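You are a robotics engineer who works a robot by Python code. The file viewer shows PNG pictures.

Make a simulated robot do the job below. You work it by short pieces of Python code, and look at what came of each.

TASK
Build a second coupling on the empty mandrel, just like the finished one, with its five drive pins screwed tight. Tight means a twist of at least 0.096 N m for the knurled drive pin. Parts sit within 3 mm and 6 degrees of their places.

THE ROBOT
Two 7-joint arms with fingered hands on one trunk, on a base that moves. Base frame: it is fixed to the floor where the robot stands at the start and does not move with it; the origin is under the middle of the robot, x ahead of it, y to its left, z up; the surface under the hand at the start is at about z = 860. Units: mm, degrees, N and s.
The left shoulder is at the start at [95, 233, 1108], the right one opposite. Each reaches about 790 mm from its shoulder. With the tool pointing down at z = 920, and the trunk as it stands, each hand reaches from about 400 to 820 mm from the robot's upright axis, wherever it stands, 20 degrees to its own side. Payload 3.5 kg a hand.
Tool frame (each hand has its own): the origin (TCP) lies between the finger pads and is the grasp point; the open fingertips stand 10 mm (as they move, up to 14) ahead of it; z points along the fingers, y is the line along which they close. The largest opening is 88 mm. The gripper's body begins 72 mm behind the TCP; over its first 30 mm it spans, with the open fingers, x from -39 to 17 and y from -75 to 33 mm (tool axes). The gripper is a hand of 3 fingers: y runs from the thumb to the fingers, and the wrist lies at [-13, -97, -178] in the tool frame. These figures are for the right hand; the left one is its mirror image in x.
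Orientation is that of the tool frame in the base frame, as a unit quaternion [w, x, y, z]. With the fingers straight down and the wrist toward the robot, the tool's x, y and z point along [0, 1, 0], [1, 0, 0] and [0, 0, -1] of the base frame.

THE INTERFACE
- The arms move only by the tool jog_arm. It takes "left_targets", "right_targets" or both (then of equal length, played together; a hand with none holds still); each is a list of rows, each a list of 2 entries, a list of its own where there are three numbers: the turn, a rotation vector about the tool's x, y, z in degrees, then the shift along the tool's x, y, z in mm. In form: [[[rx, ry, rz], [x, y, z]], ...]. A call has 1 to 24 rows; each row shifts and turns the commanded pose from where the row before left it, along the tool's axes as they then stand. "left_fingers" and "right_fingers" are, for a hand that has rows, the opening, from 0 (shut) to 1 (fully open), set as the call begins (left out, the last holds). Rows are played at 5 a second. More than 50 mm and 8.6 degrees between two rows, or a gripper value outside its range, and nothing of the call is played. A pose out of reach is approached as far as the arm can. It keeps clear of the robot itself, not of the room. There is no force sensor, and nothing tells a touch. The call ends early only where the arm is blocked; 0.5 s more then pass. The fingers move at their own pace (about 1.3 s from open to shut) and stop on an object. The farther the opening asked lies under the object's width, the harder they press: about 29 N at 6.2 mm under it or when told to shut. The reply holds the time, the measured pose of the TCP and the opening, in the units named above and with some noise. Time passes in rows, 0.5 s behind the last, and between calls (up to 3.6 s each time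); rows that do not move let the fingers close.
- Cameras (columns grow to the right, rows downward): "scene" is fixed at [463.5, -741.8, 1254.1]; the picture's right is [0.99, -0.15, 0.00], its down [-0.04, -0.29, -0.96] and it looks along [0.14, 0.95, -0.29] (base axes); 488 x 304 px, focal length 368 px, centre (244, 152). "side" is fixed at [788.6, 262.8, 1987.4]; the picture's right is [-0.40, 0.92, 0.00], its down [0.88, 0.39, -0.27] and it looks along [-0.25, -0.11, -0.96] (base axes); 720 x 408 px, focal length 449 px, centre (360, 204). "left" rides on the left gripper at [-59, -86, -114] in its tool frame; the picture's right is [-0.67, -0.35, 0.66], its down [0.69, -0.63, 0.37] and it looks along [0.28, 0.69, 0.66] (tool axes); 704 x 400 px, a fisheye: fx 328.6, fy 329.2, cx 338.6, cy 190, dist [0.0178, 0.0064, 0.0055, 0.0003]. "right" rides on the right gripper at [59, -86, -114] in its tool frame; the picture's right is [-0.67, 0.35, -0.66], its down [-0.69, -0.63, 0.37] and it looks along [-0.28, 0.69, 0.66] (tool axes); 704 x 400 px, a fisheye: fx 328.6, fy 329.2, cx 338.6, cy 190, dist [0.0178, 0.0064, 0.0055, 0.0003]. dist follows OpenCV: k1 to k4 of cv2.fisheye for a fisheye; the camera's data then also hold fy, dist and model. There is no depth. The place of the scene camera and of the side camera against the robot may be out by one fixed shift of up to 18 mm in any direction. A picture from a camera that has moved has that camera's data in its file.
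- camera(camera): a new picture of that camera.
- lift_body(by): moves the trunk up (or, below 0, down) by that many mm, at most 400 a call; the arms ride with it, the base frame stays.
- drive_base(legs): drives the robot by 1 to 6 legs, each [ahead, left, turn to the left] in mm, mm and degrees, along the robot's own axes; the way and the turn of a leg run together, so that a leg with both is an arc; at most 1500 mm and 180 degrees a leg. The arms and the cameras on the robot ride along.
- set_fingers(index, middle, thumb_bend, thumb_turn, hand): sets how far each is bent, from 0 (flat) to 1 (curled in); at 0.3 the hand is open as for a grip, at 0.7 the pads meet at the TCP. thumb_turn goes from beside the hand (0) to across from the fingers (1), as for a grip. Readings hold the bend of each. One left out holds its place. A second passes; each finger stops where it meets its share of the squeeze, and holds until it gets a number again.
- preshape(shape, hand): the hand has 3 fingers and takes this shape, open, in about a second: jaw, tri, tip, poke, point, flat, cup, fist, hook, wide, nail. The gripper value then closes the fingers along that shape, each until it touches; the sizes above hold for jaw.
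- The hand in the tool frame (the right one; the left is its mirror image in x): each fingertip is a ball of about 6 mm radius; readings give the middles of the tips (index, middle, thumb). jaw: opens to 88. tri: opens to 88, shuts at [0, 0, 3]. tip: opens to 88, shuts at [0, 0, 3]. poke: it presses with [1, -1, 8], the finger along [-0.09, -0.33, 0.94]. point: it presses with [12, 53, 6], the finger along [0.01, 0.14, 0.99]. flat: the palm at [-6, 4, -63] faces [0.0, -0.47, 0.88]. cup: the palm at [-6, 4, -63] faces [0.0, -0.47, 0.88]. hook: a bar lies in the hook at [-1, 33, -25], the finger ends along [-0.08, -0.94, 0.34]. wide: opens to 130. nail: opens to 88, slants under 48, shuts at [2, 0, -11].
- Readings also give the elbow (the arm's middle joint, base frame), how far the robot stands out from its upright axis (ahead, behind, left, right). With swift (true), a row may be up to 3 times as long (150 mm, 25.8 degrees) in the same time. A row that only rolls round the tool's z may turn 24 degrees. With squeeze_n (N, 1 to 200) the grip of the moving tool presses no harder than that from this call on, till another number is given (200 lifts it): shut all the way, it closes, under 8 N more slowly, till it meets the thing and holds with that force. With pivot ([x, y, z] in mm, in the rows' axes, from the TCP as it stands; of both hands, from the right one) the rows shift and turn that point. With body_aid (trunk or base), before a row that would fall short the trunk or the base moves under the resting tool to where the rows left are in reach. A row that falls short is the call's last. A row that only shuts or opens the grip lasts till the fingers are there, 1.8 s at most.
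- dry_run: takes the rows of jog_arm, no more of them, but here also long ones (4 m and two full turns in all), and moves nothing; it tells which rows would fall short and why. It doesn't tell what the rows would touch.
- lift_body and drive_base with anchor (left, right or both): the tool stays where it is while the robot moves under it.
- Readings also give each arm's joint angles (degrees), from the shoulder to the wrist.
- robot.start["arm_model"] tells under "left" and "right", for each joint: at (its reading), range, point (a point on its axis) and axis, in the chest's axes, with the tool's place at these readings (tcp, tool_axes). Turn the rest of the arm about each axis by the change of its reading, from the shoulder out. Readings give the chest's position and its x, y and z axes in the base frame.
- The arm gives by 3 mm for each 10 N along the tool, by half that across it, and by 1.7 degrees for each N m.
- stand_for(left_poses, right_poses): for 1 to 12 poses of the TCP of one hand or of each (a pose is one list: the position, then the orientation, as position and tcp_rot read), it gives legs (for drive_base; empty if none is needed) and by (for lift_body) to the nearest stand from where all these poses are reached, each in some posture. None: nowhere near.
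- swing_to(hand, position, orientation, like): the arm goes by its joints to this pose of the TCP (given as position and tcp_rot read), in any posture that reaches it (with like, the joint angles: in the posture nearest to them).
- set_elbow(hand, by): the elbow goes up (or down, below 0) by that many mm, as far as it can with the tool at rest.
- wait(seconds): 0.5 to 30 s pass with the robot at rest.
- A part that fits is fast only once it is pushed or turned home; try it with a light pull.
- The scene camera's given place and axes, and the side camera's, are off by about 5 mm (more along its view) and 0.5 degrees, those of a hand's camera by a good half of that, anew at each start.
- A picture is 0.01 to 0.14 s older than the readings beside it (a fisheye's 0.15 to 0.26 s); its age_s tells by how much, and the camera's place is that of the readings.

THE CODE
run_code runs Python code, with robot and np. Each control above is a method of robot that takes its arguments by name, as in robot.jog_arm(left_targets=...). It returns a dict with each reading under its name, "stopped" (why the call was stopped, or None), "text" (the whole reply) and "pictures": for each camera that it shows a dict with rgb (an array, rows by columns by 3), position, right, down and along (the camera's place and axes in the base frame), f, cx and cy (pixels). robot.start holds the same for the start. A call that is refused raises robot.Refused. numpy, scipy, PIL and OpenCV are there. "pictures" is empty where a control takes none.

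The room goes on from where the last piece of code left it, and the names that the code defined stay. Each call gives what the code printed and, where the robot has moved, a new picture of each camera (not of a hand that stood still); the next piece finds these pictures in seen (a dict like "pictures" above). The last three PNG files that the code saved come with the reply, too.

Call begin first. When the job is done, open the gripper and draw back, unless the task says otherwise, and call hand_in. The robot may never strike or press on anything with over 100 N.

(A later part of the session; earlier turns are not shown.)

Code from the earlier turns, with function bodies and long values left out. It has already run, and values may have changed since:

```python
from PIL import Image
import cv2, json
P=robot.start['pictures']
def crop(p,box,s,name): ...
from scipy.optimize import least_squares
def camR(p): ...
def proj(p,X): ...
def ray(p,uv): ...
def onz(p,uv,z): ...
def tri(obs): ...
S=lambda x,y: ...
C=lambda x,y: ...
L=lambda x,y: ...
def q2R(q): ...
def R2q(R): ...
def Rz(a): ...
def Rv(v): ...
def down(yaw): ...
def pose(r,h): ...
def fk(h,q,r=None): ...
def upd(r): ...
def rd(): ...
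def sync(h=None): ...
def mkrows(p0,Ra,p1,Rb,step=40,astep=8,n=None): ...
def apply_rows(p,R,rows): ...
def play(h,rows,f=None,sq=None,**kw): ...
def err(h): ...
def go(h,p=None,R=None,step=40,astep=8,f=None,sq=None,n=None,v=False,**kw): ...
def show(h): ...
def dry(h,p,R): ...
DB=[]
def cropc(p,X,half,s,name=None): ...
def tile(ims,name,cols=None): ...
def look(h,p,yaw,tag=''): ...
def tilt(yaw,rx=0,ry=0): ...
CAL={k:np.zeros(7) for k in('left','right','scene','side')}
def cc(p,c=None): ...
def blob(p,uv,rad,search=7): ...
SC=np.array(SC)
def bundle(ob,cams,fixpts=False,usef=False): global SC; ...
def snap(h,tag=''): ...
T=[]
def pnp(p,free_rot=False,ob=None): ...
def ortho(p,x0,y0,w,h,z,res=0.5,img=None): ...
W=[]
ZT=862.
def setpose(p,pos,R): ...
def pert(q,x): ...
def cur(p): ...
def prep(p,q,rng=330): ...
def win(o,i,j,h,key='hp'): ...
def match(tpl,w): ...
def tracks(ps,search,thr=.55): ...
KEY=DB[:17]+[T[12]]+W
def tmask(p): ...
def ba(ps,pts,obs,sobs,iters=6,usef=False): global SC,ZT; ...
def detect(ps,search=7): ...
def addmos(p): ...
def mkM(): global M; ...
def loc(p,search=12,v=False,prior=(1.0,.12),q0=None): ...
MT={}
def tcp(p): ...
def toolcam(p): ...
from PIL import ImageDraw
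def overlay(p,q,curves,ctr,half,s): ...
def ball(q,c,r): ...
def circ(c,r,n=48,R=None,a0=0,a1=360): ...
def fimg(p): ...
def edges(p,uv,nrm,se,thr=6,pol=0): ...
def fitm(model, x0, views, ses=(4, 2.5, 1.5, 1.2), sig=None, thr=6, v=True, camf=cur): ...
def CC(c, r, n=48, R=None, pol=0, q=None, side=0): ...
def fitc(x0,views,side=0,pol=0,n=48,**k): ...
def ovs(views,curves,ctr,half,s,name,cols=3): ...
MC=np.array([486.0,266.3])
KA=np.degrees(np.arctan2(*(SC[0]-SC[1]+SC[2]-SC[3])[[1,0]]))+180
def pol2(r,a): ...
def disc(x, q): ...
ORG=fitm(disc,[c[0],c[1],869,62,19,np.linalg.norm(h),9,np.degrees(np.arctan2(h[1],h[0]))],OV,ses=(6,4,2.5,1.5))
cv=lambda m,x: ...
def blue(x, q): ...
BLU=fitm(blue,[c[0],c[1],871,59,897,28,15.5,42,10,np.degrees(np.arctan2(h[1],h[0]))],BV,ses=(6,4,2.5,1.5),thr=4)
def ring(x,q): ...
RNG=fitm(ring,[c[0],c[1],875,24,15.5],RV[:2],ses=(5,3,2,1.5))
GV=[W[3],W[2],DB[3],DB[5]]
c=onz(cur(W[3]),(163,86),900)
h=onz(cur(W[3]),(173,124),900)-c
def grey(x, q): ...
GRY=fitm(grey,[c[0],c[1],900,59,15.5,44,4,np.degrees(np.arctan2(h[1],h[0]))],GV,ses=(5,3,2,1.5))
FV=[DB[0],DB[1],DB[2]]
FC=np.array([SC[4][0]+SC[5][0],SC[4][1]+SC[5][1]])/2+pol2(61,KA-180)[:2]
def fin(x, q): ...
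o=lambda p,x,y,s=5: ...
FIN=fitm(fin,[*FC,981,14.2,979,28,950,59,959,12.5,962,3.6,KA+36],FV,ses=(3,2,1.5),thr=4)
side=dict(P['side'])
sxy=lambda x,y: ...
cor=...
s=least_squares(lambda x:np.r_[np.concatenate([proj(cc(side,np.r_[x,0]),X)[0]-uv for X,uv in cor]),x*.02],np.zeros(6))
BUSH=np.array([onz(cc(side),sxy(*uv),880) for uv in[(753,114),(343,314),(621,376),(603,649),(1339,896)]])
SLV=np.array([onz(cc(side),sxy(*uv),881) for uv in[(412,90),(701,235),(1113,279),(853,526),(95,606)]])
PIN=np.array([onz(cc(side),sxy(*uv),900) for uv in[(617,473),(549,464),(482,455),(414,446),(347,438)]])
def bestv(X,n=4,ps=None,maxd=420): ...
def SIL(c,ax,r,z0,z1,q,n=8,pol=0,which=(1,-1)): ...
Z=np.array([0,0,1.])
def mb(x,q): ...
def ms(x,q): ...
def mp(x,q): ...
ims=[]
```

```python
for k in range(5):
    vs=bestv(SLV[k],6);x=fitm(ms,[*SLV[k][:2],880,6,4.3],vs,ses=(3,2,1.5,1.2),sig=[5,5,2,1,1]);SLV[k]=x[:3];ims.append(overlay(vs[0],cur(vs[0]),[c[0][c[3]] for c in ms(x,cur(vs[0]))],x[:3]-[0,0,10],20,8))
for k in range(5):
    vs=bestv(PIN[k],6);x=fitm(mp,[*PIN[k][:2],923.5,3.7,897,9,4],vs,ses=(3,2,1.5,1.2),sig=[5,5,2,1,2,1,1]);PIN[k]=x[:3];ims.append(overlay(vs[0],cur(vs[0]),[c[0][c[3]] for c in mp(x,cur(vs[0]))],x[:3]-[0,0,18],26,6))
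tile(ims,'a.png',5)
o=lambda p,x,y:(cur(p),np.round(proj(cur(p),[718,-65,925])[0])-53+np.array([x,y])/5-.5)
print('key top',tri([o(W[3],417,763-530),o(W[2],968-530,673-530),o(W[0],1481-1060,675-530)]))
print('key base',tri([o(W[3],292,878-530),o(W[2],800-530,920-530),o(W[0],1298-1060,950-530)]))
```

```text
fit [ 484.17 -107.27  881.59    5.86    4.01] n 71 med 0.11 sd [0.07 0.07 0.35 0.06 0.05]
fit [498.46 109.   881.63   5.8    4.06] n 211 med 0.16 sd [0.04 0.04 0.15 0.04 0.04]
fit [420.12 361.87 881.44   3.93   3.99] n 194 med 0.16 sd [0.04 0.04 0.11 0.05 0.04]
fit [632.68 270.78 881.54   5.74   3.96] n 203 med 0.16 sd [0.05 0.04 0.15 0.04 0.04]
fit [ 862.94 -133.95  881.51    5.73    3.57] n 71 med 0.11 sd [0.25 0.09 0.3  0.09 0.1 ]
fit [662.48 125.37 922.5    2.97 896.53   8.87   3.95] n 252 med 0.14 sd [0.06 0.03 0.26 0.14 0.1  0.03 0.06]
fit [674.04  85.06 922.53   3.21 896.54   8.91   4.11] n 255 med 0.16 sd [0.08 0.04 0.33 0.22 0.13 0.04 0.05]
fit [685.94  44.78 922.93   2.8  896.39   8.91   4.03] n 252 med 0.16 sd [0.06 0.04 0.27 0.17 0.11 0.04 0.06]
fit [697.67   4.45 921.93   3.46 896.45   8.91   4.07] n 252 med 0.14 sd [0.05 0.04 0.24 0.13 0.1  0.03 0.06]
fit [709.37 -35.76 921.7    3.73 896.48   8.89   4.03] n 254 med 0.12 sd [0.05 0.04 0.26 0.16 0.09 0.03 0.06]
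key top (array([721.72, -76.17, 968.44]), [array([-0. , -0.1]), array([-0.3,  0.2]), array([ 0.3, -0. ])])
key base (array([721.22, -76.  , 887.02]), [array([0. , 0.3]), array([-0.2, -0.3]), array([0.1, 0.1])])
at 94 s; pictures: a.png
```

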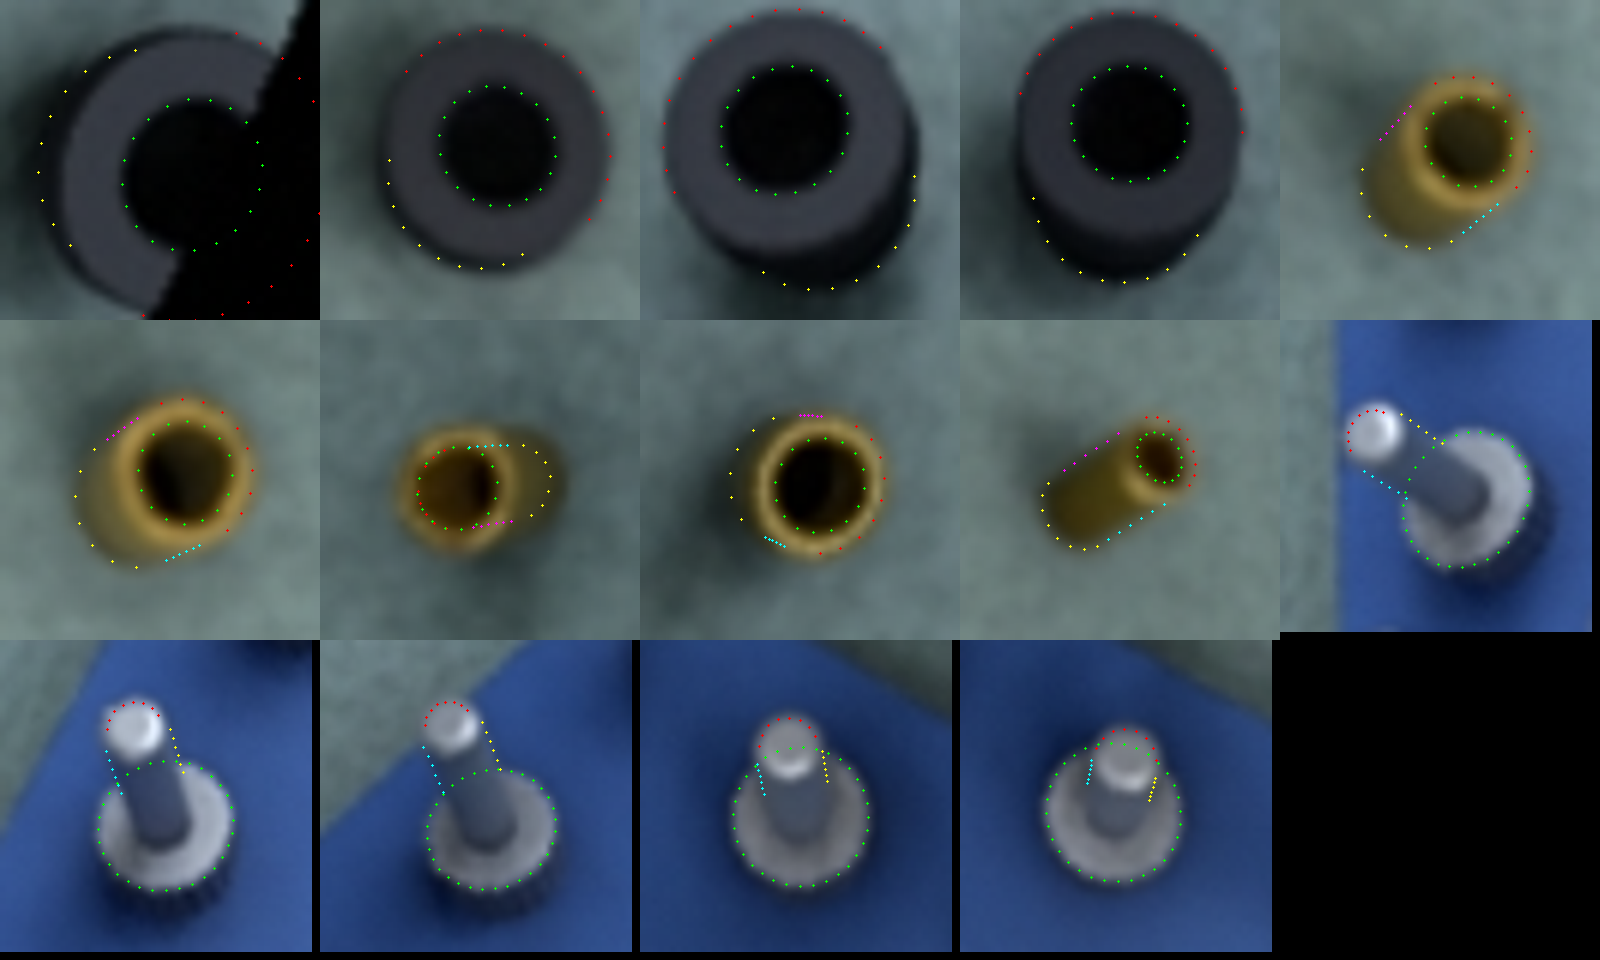

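```python
SLV[2]=[420.12,361.87,881.6]
print([onz(cc(side),uv,ZT) for uv in[(219,141),(626,188),(164,378)]])
def zero(h,f=None,sq=None,n=1): return play(h,[[[0,0,0],[0,0,0]]]*n,f,sq)
go('right',[560,100,1100],down(16))
go('left',[560,330,1020+20],down(-80));show('left')
ims=[]
for sh in('jaw','tri','tip','nail','wide'):
    upd(robot.preshape(shape=sh,hand='right'))
    for f in(1,.9,.6,.3,.2,.1,0):
        r=zero('right',f,10);print(sh,f,r['right_gripper_width'],r['right_bend'],r['right_fingertips'])
        if (f==.2 and sh!='wide') or (f==.9 and sh=='wide'):
            p=snap('left');q=snap('right');ims.append((p,q))
upd(robot.preshape(shape='jaw',hand='right'))
tile([Image.fromarray(x['rgb']) for pq in ims for x in pq],'a.png',2)
```

```text
[array([ 492.61, -299.85,  858.94]), array([181.49, 749.43, 858.94]), array([1079.58, -129.2 ,  858.94])]
left pos [557.5, 327.4, 1041.6] err [-2.5 -2.6  1.6] [ 0.12 -0.1  -0.13] w 87.6 q [71.4, 63.6, -17.2, 71.9, 150.2, -131.1, -5.2]
jaw 1 87.6 [0.3, 0.3, 0.3, 0.97] [[5.0, 49.8, 2.3], [-9.3, 49.9, 3.1], [-0.6, -50.1, 0.7]]
jaw 0.9 78.9 [0.35, 0.34, 0.36, 0.97] [[5.4, 41.9, 4.6], [-9.0, 45.9, 3.1], [0.1, -45.8, 1.5]]
jaw 0.6 53.2 [0.44, 0.45, 0.47, 0.99] [[5.5, 33.9, 3.8], [-9.5, 33.0, 3.2], [0.5, -31.6, 2.3]]
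jaw 0.3 27.9 [0.59, 0.59, 0.57, 1.0] [[5.0, 18.2, 3.2], [-9.3, 18.8, 3.3], [-0.1, -18.5, 2.0]]
jaw 0.2 18.5 [0.63, 0.63, 0.62, 1.0] [[5.9, 14.0, 2.8], [-8.7, 13.6, 2.7], [0.1, -14.0, 2.6]]
jaw 0.1 9.6 [0.66, 0.66, 0.65, 1.0] [[4.6, 9.5, 3.9], [-9.4, 10.0, 3.9], [0.1, -8.5, 2.1]]
jaw 0 0.0 [0.7, 0.71, 0.7, 1.0] [[4.4, 2.8, 4.4], [-9.6, 2.4, 3.4], [-0.1, -5.6, 2.1]]
tri 1 81.5 [0.33, 0.3, 0.34, 0.98] [[7.3, 46.3, 3.6], [-7.4, 50.1, 3.2], [0.1, -50.5, 0.7]]
tri 0.9 81.6 [0.33, 0.32, 0.32, 0.98] [[6.9, 46.8, 3.0], [-7.3, 45.9, 3.0], [-0.7, -45.4, 3.3]]
tri 0.6 55.3 [0.45, 0.46, 0.44, 0.99] [[7.6, 32.8, 3.7], [-7.8, 31.7, 3.0], [-0.4, -31.6, 3.1]]
tri 0.3 26.4 [0.59, 0.6, 0.58, 1.0] [[6.8, 18.4, 3.2], [-7.7, 18.2, 3.6], [0.2, -18.0, 1.5]]
tri 0.2 20.5 [0.63, 0.63, 0.62, 1.0] [[6.9, 15.3, 2.6], [-7.0, 14.6, 3.1], [0.1, -13.0, 0.9]]
tri 0.1 10.5 [0.68, 0.68, 0.65, 1.0] [[6.8, 10.0, 3.4], [-7.2, 8.8, 1.8], [-0.2, -9.1, 1.4]]
tri 0 0.0 [0.71, 0.71, 0.7, 1.0] [[7.4, 2.2, 2.8], [-8.4, 2.4, 3.5], [0.0, -4.1, 1.1]]
tip 1 87.7 [0.3, 0.93, 0.33, 0.97] [[0.8, 49.6, 2.1], [-8.2, -3.2, -40.5], [-0.4, -49.7, 0.8]]
tip 0.9 77.2 [0.33, 0.93, 0.35, 0.98] [[0.2, 46.8, 3.1], [-8.2, -3.2, -40.5], [0.1, -45.6, 1.7]]
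tip 0.6 54.3 [0.45, 0.93, 0.45, 0.99] [[-0.3, 32.8, 3.7], [-8.2, -3.2, -40.5], [0.0, -32.4, 2.8]]
tip 0.3 25.1 [0.57, 0.93, 0.59, 1.0] [[0.1, 18.7, 3.6], [-8.2, -3.2, -40.5], [0.4, -20.2, 2.6]]
tip 0.2 14.9 [0.7, 0.95, 0.64, 1.0] [[0.6, 7.7, 2.4], [-6.4, -2.7, -42.2], [0.7, -9.1, 1.4]]
tip 0.1 9.9 [0.72, 0.95, 0.65, 1.0] [[1.4, 3.2, 1.4], [-6.4, -2.7, -42.2], [1.4, -5.8, 0.0]]
tip 0 0.1 [0.7, 0.93, 0.71, 1.0] [[1.9, 2.9, 3.4], [-6.7, -3.0, -40.2], [0.4, -6.1, 2.0]]
nail 1 82.8 [0.3, 0.93, 0.34, 0.98] [[-0.2, 49.4, 2.0], [-6.7, -3.0, -40.2], [0.2, -50.2, 1.1]]
nail 0.9 76.5 [0.33, 0.93, 0.36, 0.98] [[-0.4, 46.1, 3.0], [-6.7, -3.0, -40.2], [-0.1, -45.5, 1.9]]
nail 0.6 51.5 [0.53, 0.93, 0.38, 1.0] [[0.2, 31.5, -7.8], [-6.7, -3.0, -40.2], [-0.2, -31.8, -9.0]]
nail 0.3 26.2 [0.7, 0.93, 0.5, 1.0] [[1.0, 18.4, -10.0], [-6.7, -3.0, -40.2], [0.9, -20.8, -11.4]]
nail 0.2 17.4 [0.72, 0.93, 0.5, 1.0] [[2.3, 12.2, -10.6], [-6.7, -3.0, -40.2], [1.3, -16.3, -10.6]]
nail 0.1 8.4 [0.73, 0.93, 0.5, 1.0] [[2.7, 10.2, -10.0], [-6.7, -3.0, -40.2], [1.9, -10.8, -11.4]]
nail 0 0.0 [0.76, 0.93, 0.55, 1.0] [[2.9, 4.0, -10.9], [-6.7, -3.0, -40.2], [2.1, -5.6, -11.9]]
wide 1 128.4 [0.13, 0.15, 0.0, 1.0] [[5.2, 70.1, -12.5], [-8.5, 71.7, -10.9], [-0.4, -69.6, -13.0]]
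wide 0.9 117.1 [0.25, 0.22, 0.0, 1.0] [[5.3, 57.9, -3.5], [-9.5, 62.0, -4.6], [0.1, -59.6, -5.1]]
wide 0.6 77.1 [0.35, 0.34, 0.35, 0.98] [[5.2, 44.8, 2.8], [-9.2, 45.0, 3.2], [-0.6, -45.6, 1.5]]
wide 0.3 37.3 [0.54, 0.52, 0.54, 1.0] [[4.1, 23.7, 3.1], [-8.8, 26.0, 2.5], [0.4, -23.9, 2.4]]
wide 0.2 24.4 [0.58, 0.58, 0.59, 1.0] [[4.6, 17.8, 4.3], [-10.1, 18.9, 2.8], [0.7, -19.7, 3.0]]
wide 0.1 12.2 [0.65, 0.64, 0.65, 1.0] [[4.8, 11.7, 3.4], [-10.5, 11.9, 3.6], [-0.7, -13.0, 3.2]]
wide 0 0.0 [0.7, 0.71, 0.7, 1.0] [[5.4, 3.8, 2.9], [-9.1, 2.4, 4.0], [0.0, -3.2, 2.3]]
at 141 s; pictures: scene, right, left, side, a.png
```

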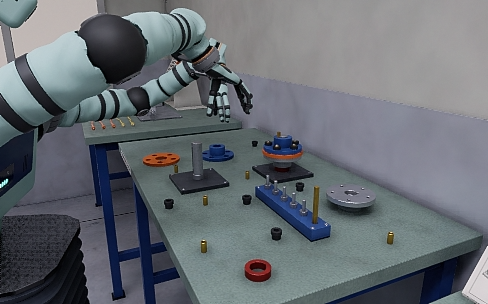

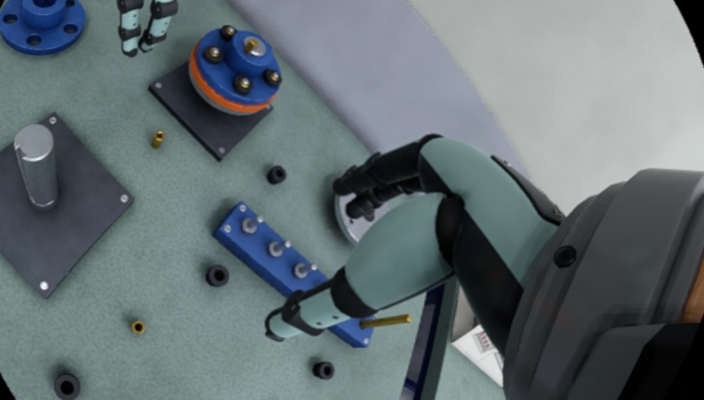

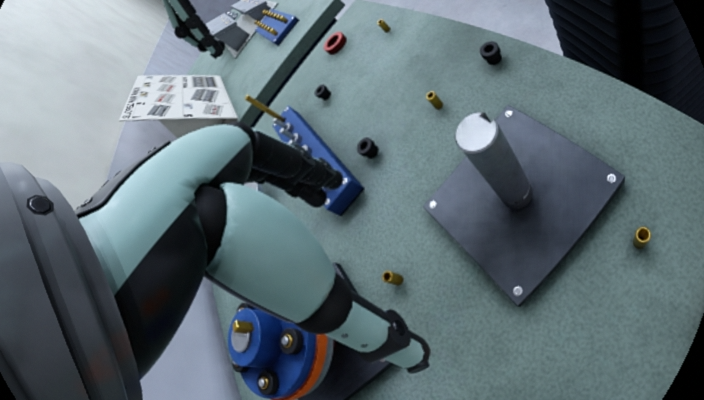

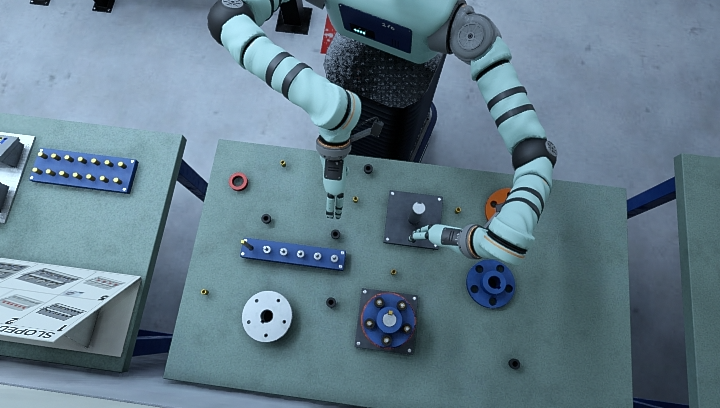

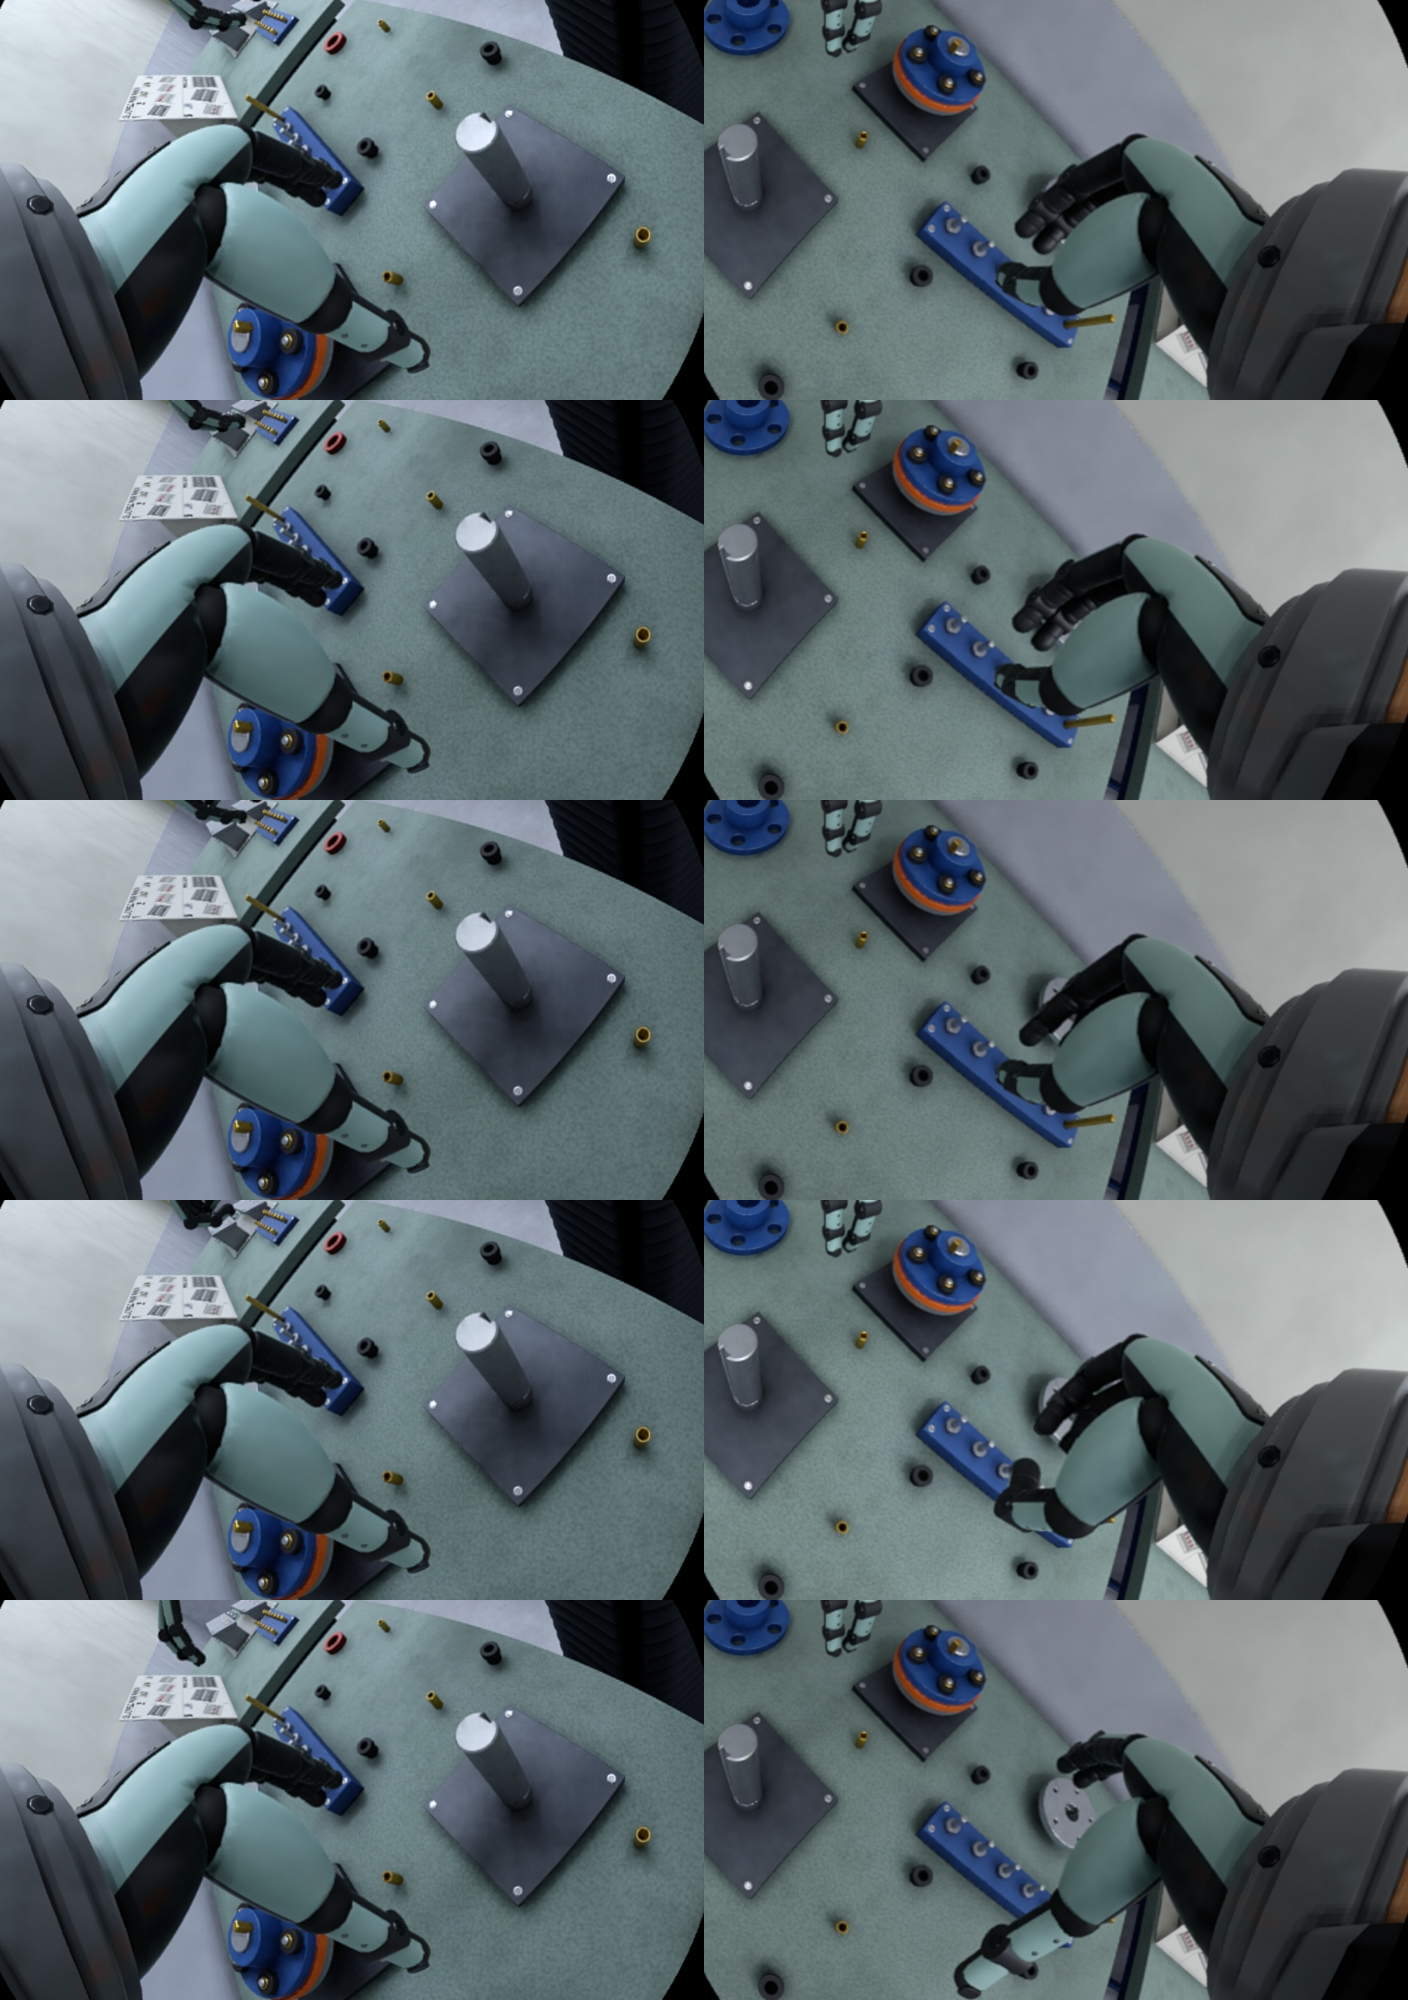

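```python
def obspose(h,X,R,px,dist):
    t,Rm=MT[h];p0=T[0] if h=='left' else W[0];d=R@ray(toolcam(p0),px)
    return np.array(X)-dist*d-R@t,d
R=down(-80);pp,d=obspose('left',[560,100,1140],R,(330,85),260);print(pp,d,dry('left',pp,R))
go('left',pp,R,f=0.1);show('left')
ims=[]
for sh,f in(('tri',.1),('tri',.3),('tip',.1),('tip',.3),('wide',1),('wide',.88),('tri',.7),('tri',1)):
    upd(robot.preshape(shape=sh,hand='right'));r=zero('right',f,10);rd();p=snap('left');q=cc(p);pr=snap('right');a,Rr=tcp(pr)
    grid=[a+Rr@np.array([0,y,z]) for y in range(-80,81,10) for z in range(-80,21,10)]
    ims.append(overlay(p,q,[grid,[a]],a+[0,0,35],100,4) )
tile(ims[:4],'a.png',2);tile(ims[4:],'b.png',2)
```

```text
[ 569.46  249.86 1160.44] [ 0.22 -0.84 -0.49] every row is in reach
left fingertips at the last pose, as now bent (base frame): [[571.0, 199.0, 1160.0], [585.0, 200.0, 1159.0], [559.0, 297.0, 1162.0]]
left pos [564.8, 247.2, 1164.3] err [-4.66 -2.66  3.86] [ 0.23  0.02 -0.02] w 18.1 q [96.9, 59.1, -31.0, 63.0, 157.6, -135.6, 8.8]
at 167 s; pictures: scene, right, left, side, a.png, b.png
```

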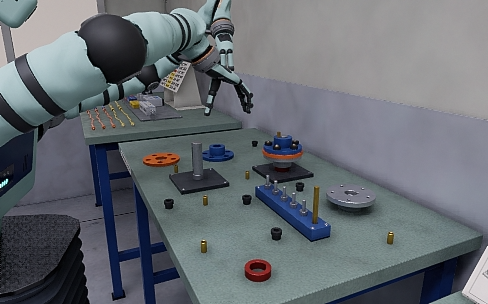

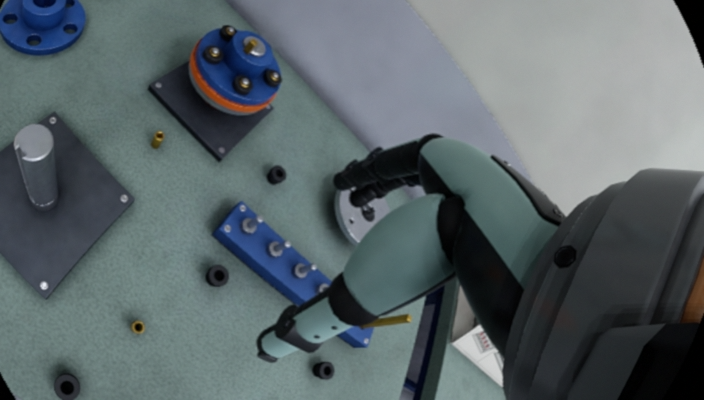

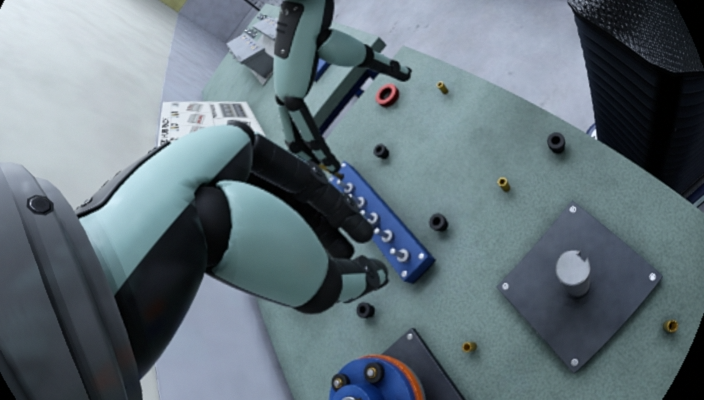

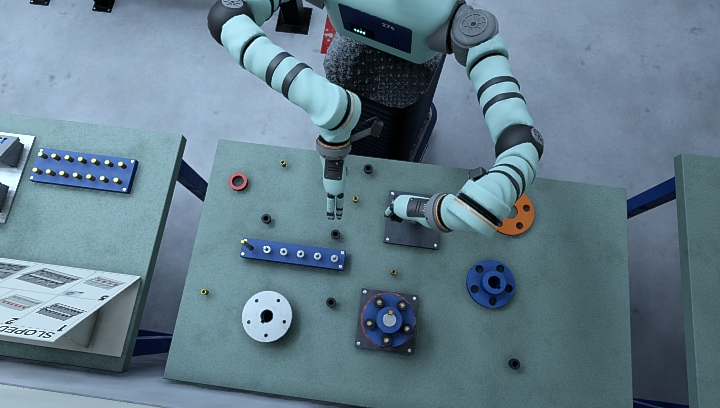

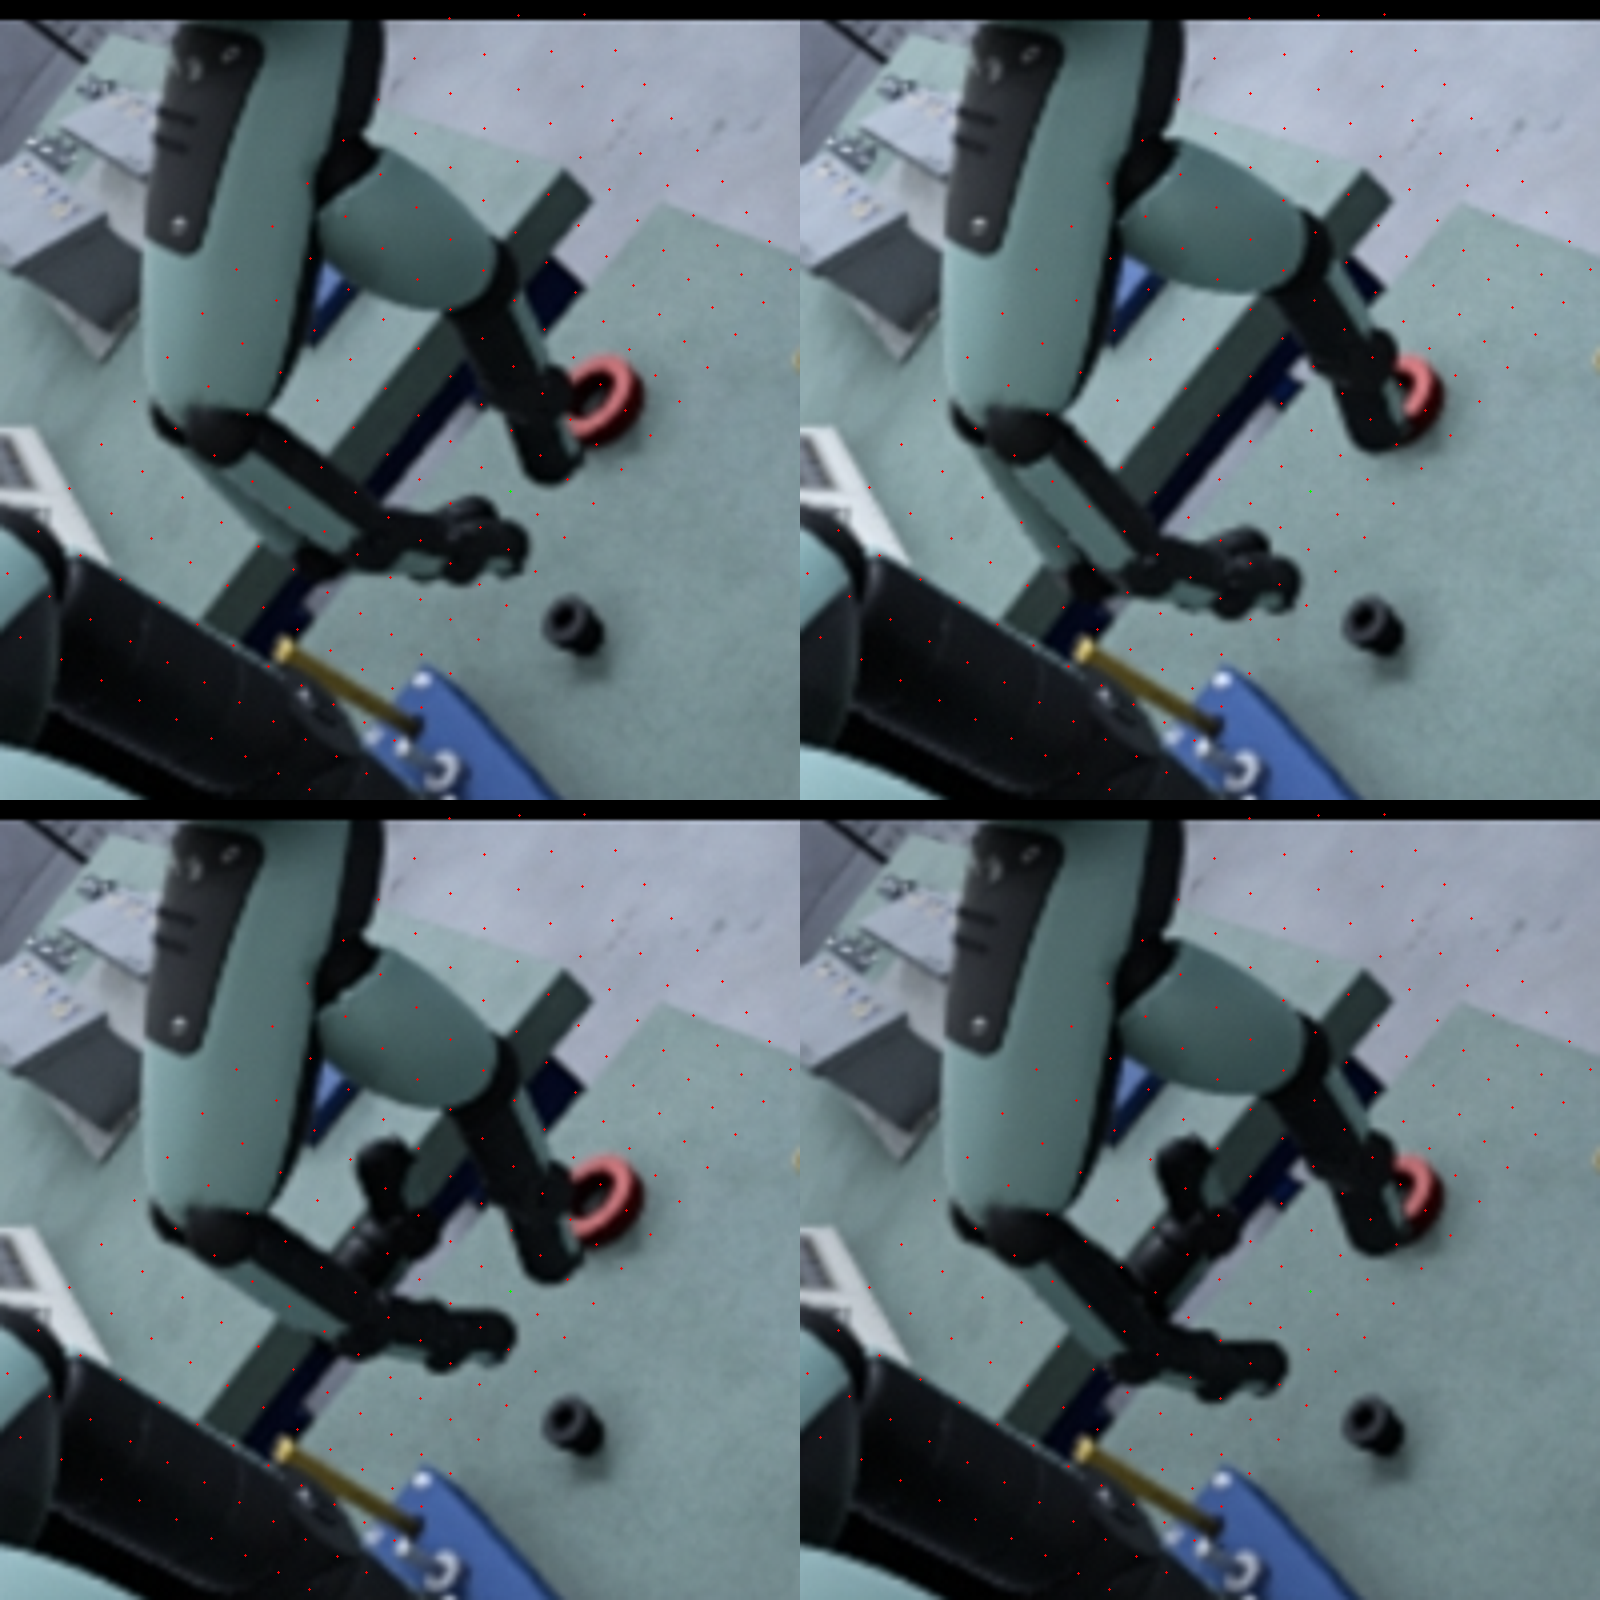

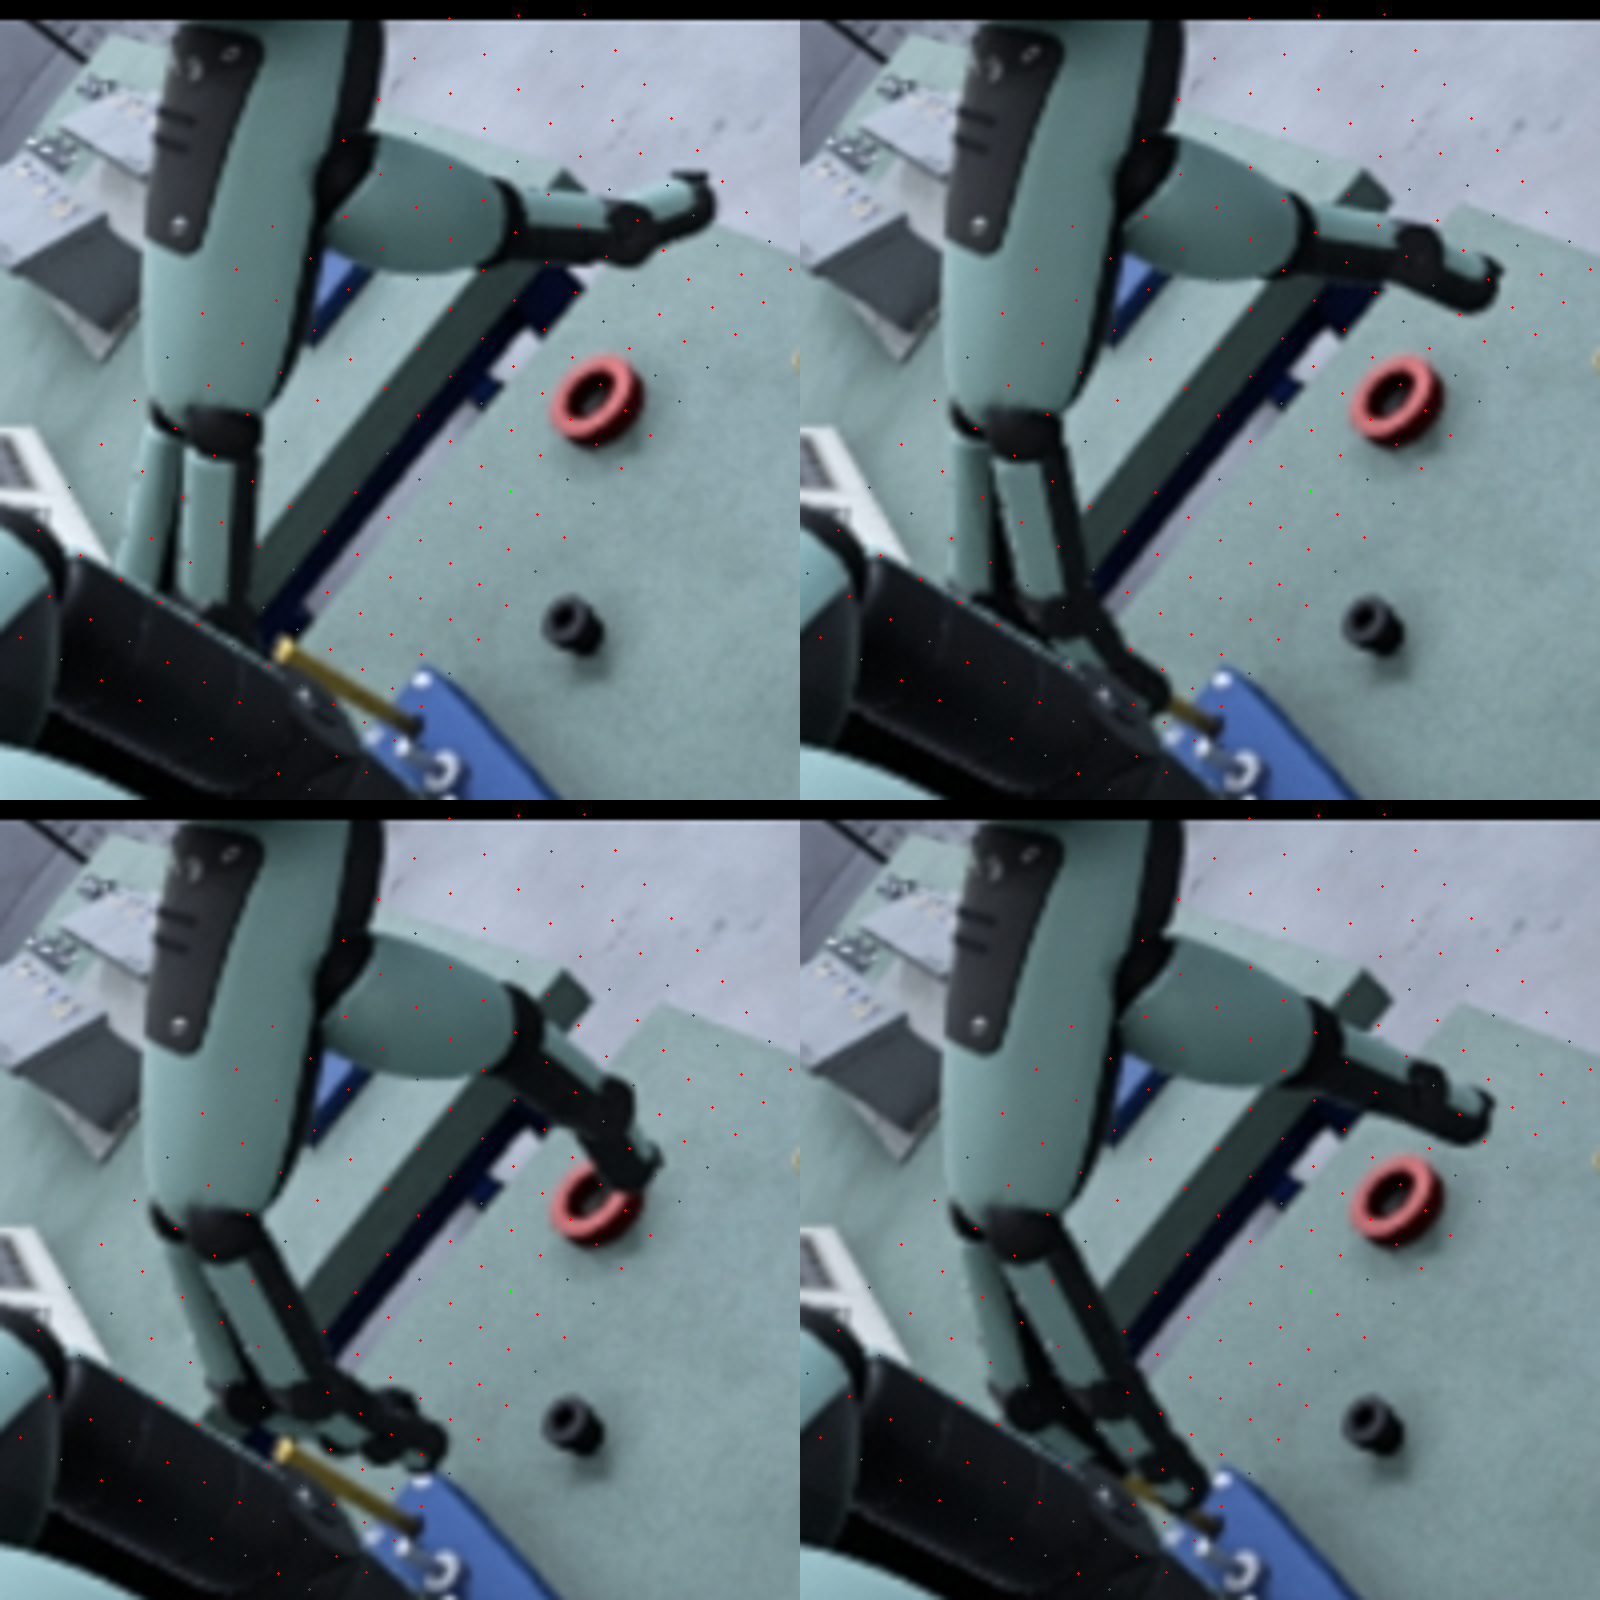

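```python
def rect(p,q,o,e1,e2,r1,r2,s=4,grid=10):
    a=np.arange(r1[0],r1[1],1/s);b=np.arange(r2[0],r2[1],1/s);A,B=np.meshgrid(a,b)
    X=np.array(o)+A.reshape(-1,1)*np.array(e1)+B.reshape(-1,1)*np.array(e2);uv=proj(q,X).astype(np.float32)
    im=Image.fromarray(cv2.remap(p['rgb'],uv[:,0].reshape(A.shape),uv[:,1].reshape(A.shape),cv2.INTER_CUBIC));d=ImageDraw.Draw(im)
    if grid:
        for x in np.arange(np.ceil(r1[0]/grid)*grid,r1[1],grid):
            for y in np.arange(np.ceil(r2[0]/grid)*grid,r2[1],grid):
                u,v=(x-r1[0])*s,(y-r2[0])*s;k=2 if(x==0 or y==0) else 1;d.ellipse((u-k,v-k,u+k,v+k),fill='yellow' if(x==0 or y==0) else 'red')
    return im
ims=[]
for k in range(8):
    p,pr=DB[-16+2*k],DB[-15+2*k];loc(p);loc(pr);a,Rr=tcp(pr)
    im=rect(p,cur(p),a+Rr[:,0]*3,Rr[:,1],Rr[:,2],(-95,95),(-100,20));d=ImageDraw.Draw(im)
    for c in pr['r']['right_fingertips']:
        u,v=(c[1]+95)*4,(c[2]+100)*4;d.ellipse((u-24,v-24,u+24,v+24),outline='lime')
    ims.append(im)
tile(ims,'a.png',2)
```

```text
at 167 s; pictures: a.png
```

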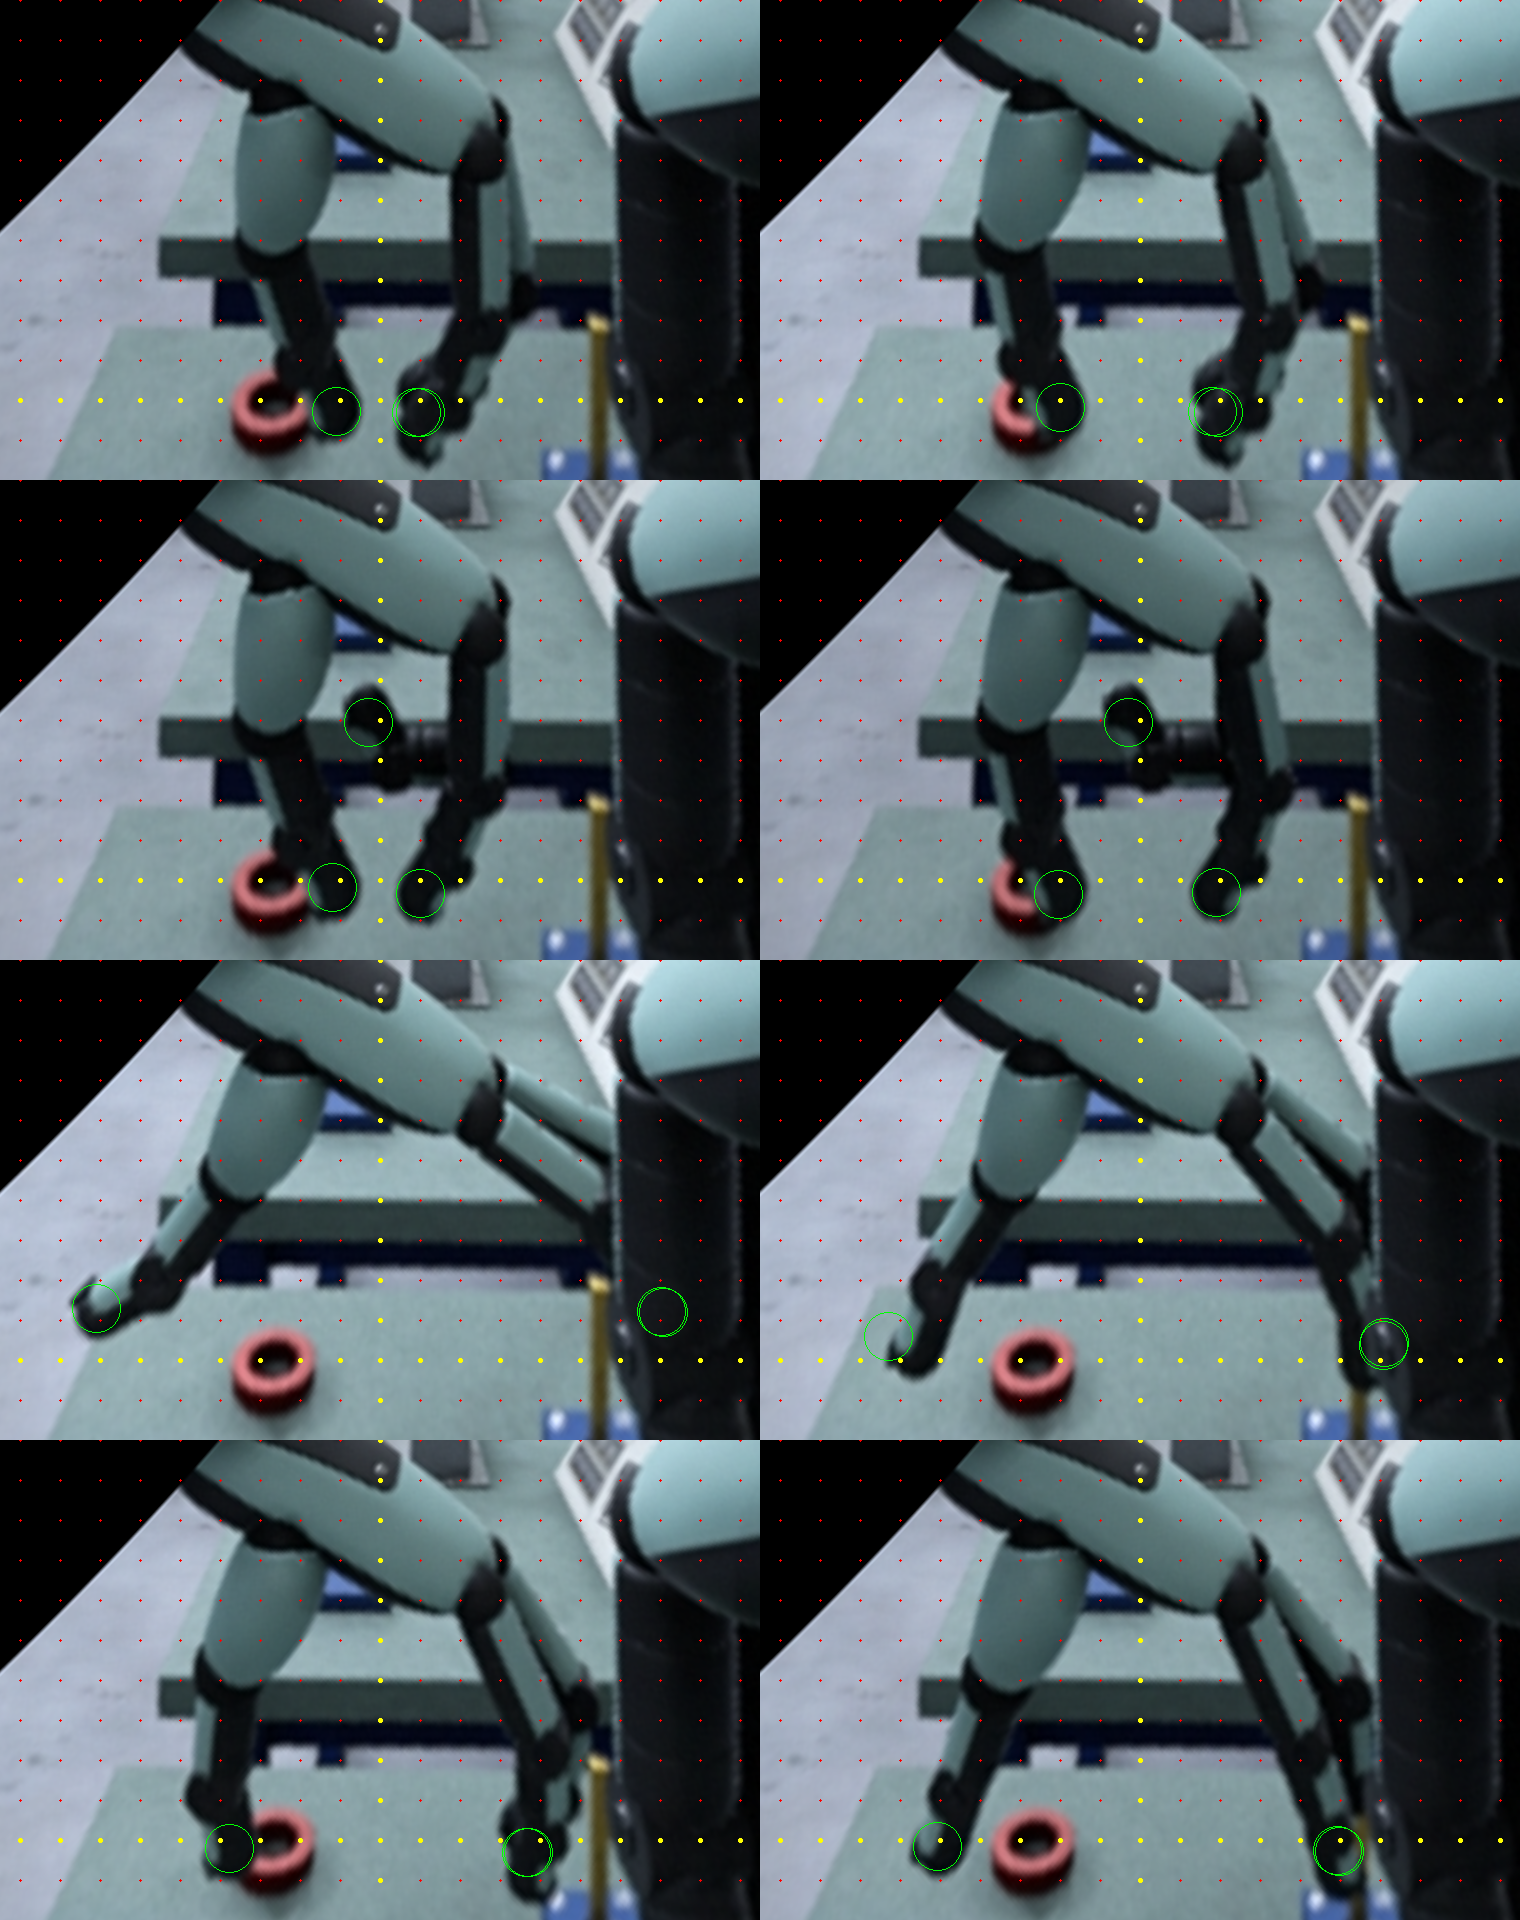

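```python
print(onz(cc(side),(385,108),950),onz(cc(side),(375,60),1050))
upd(robot.preshape(shape='tri',hand='right'));upd(robot.preshape(shape='tri',hand='left'))
go('left',[480,260,1150],down(-30));go('right',[480,-200,1150],down(25))
r=upd(robot.drive_base(legs=[[33,134,0],[0,0,16.3]]));print(r['text'])
rd();sync()
for h in('left','right'):
    p=snap(h);loc(p,30,v=True,prior=(5,1))
```

```text
[265.97  91.35 950.  ] [ 208.98   36.22 1050.  ]
clock: 175.7
left_position: [421.3, 513.0, 1153.4]
left_tcp_rot: [-0.001, 0.787, 0.616, 0.002]
left_gripper_width: 87.4
left_shape: tri
left_bend: [0.3, 0.3, 0.33, 0.97]
left_fingertips: [[-7.6, 49.5, 2.6], [7.1, 50.8, 2.8], [-0.5, -50.2, 1.6]]
left_joint angles: [85.4, 84.9, -28.5, 108.5, 134.3, -107.3, 54.3]
left_elbow: [127.8, 667.2, 1163.7]
right_position: [548.4, 71.5, 1151.1]
right_tcp_rot: [0.0, 0.413, 0.911, 0.002]
right_gripper_width: 85.8
right_shape: tri
right_bend: [0.31, 0.3, 0.3, 0.97]
right_fingertips: [[6.7, 49.3, 2.7], [-7.7, 49.8, 2.8], [0.4, -50.6, 1.5]]
right_joint angles: [125.2, 87.7, -76.9, 113.6, -101.0, 86.3, -172.2]
right_elbow: [380.4, -258.6, 1244.6]
trunk travel left (down, up): [-174.0, 281.0]
robot x, y, heading: [32.4, 128.1, 16.2]
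stands out: [543.0, 258.0, 563.0, 539.0]
chest position: [67.3, 140.9, 1094.2]
chest axes: [[0.9385, 0.2741, -0.2098], [-0.2804, 0.9599, -0.0001], [0.2013, 0.0589, 0.9777]]
loc n 149 med 0.024 corr [-0.61  0.92 -0.05 -0.02  0.02 -0.05]
loc n 192 med 0.041 corr [-0.11  0.84 -0.6   0.09 -0.03  0.  ]
at 176 s; pictures: scene, right, left, side
```

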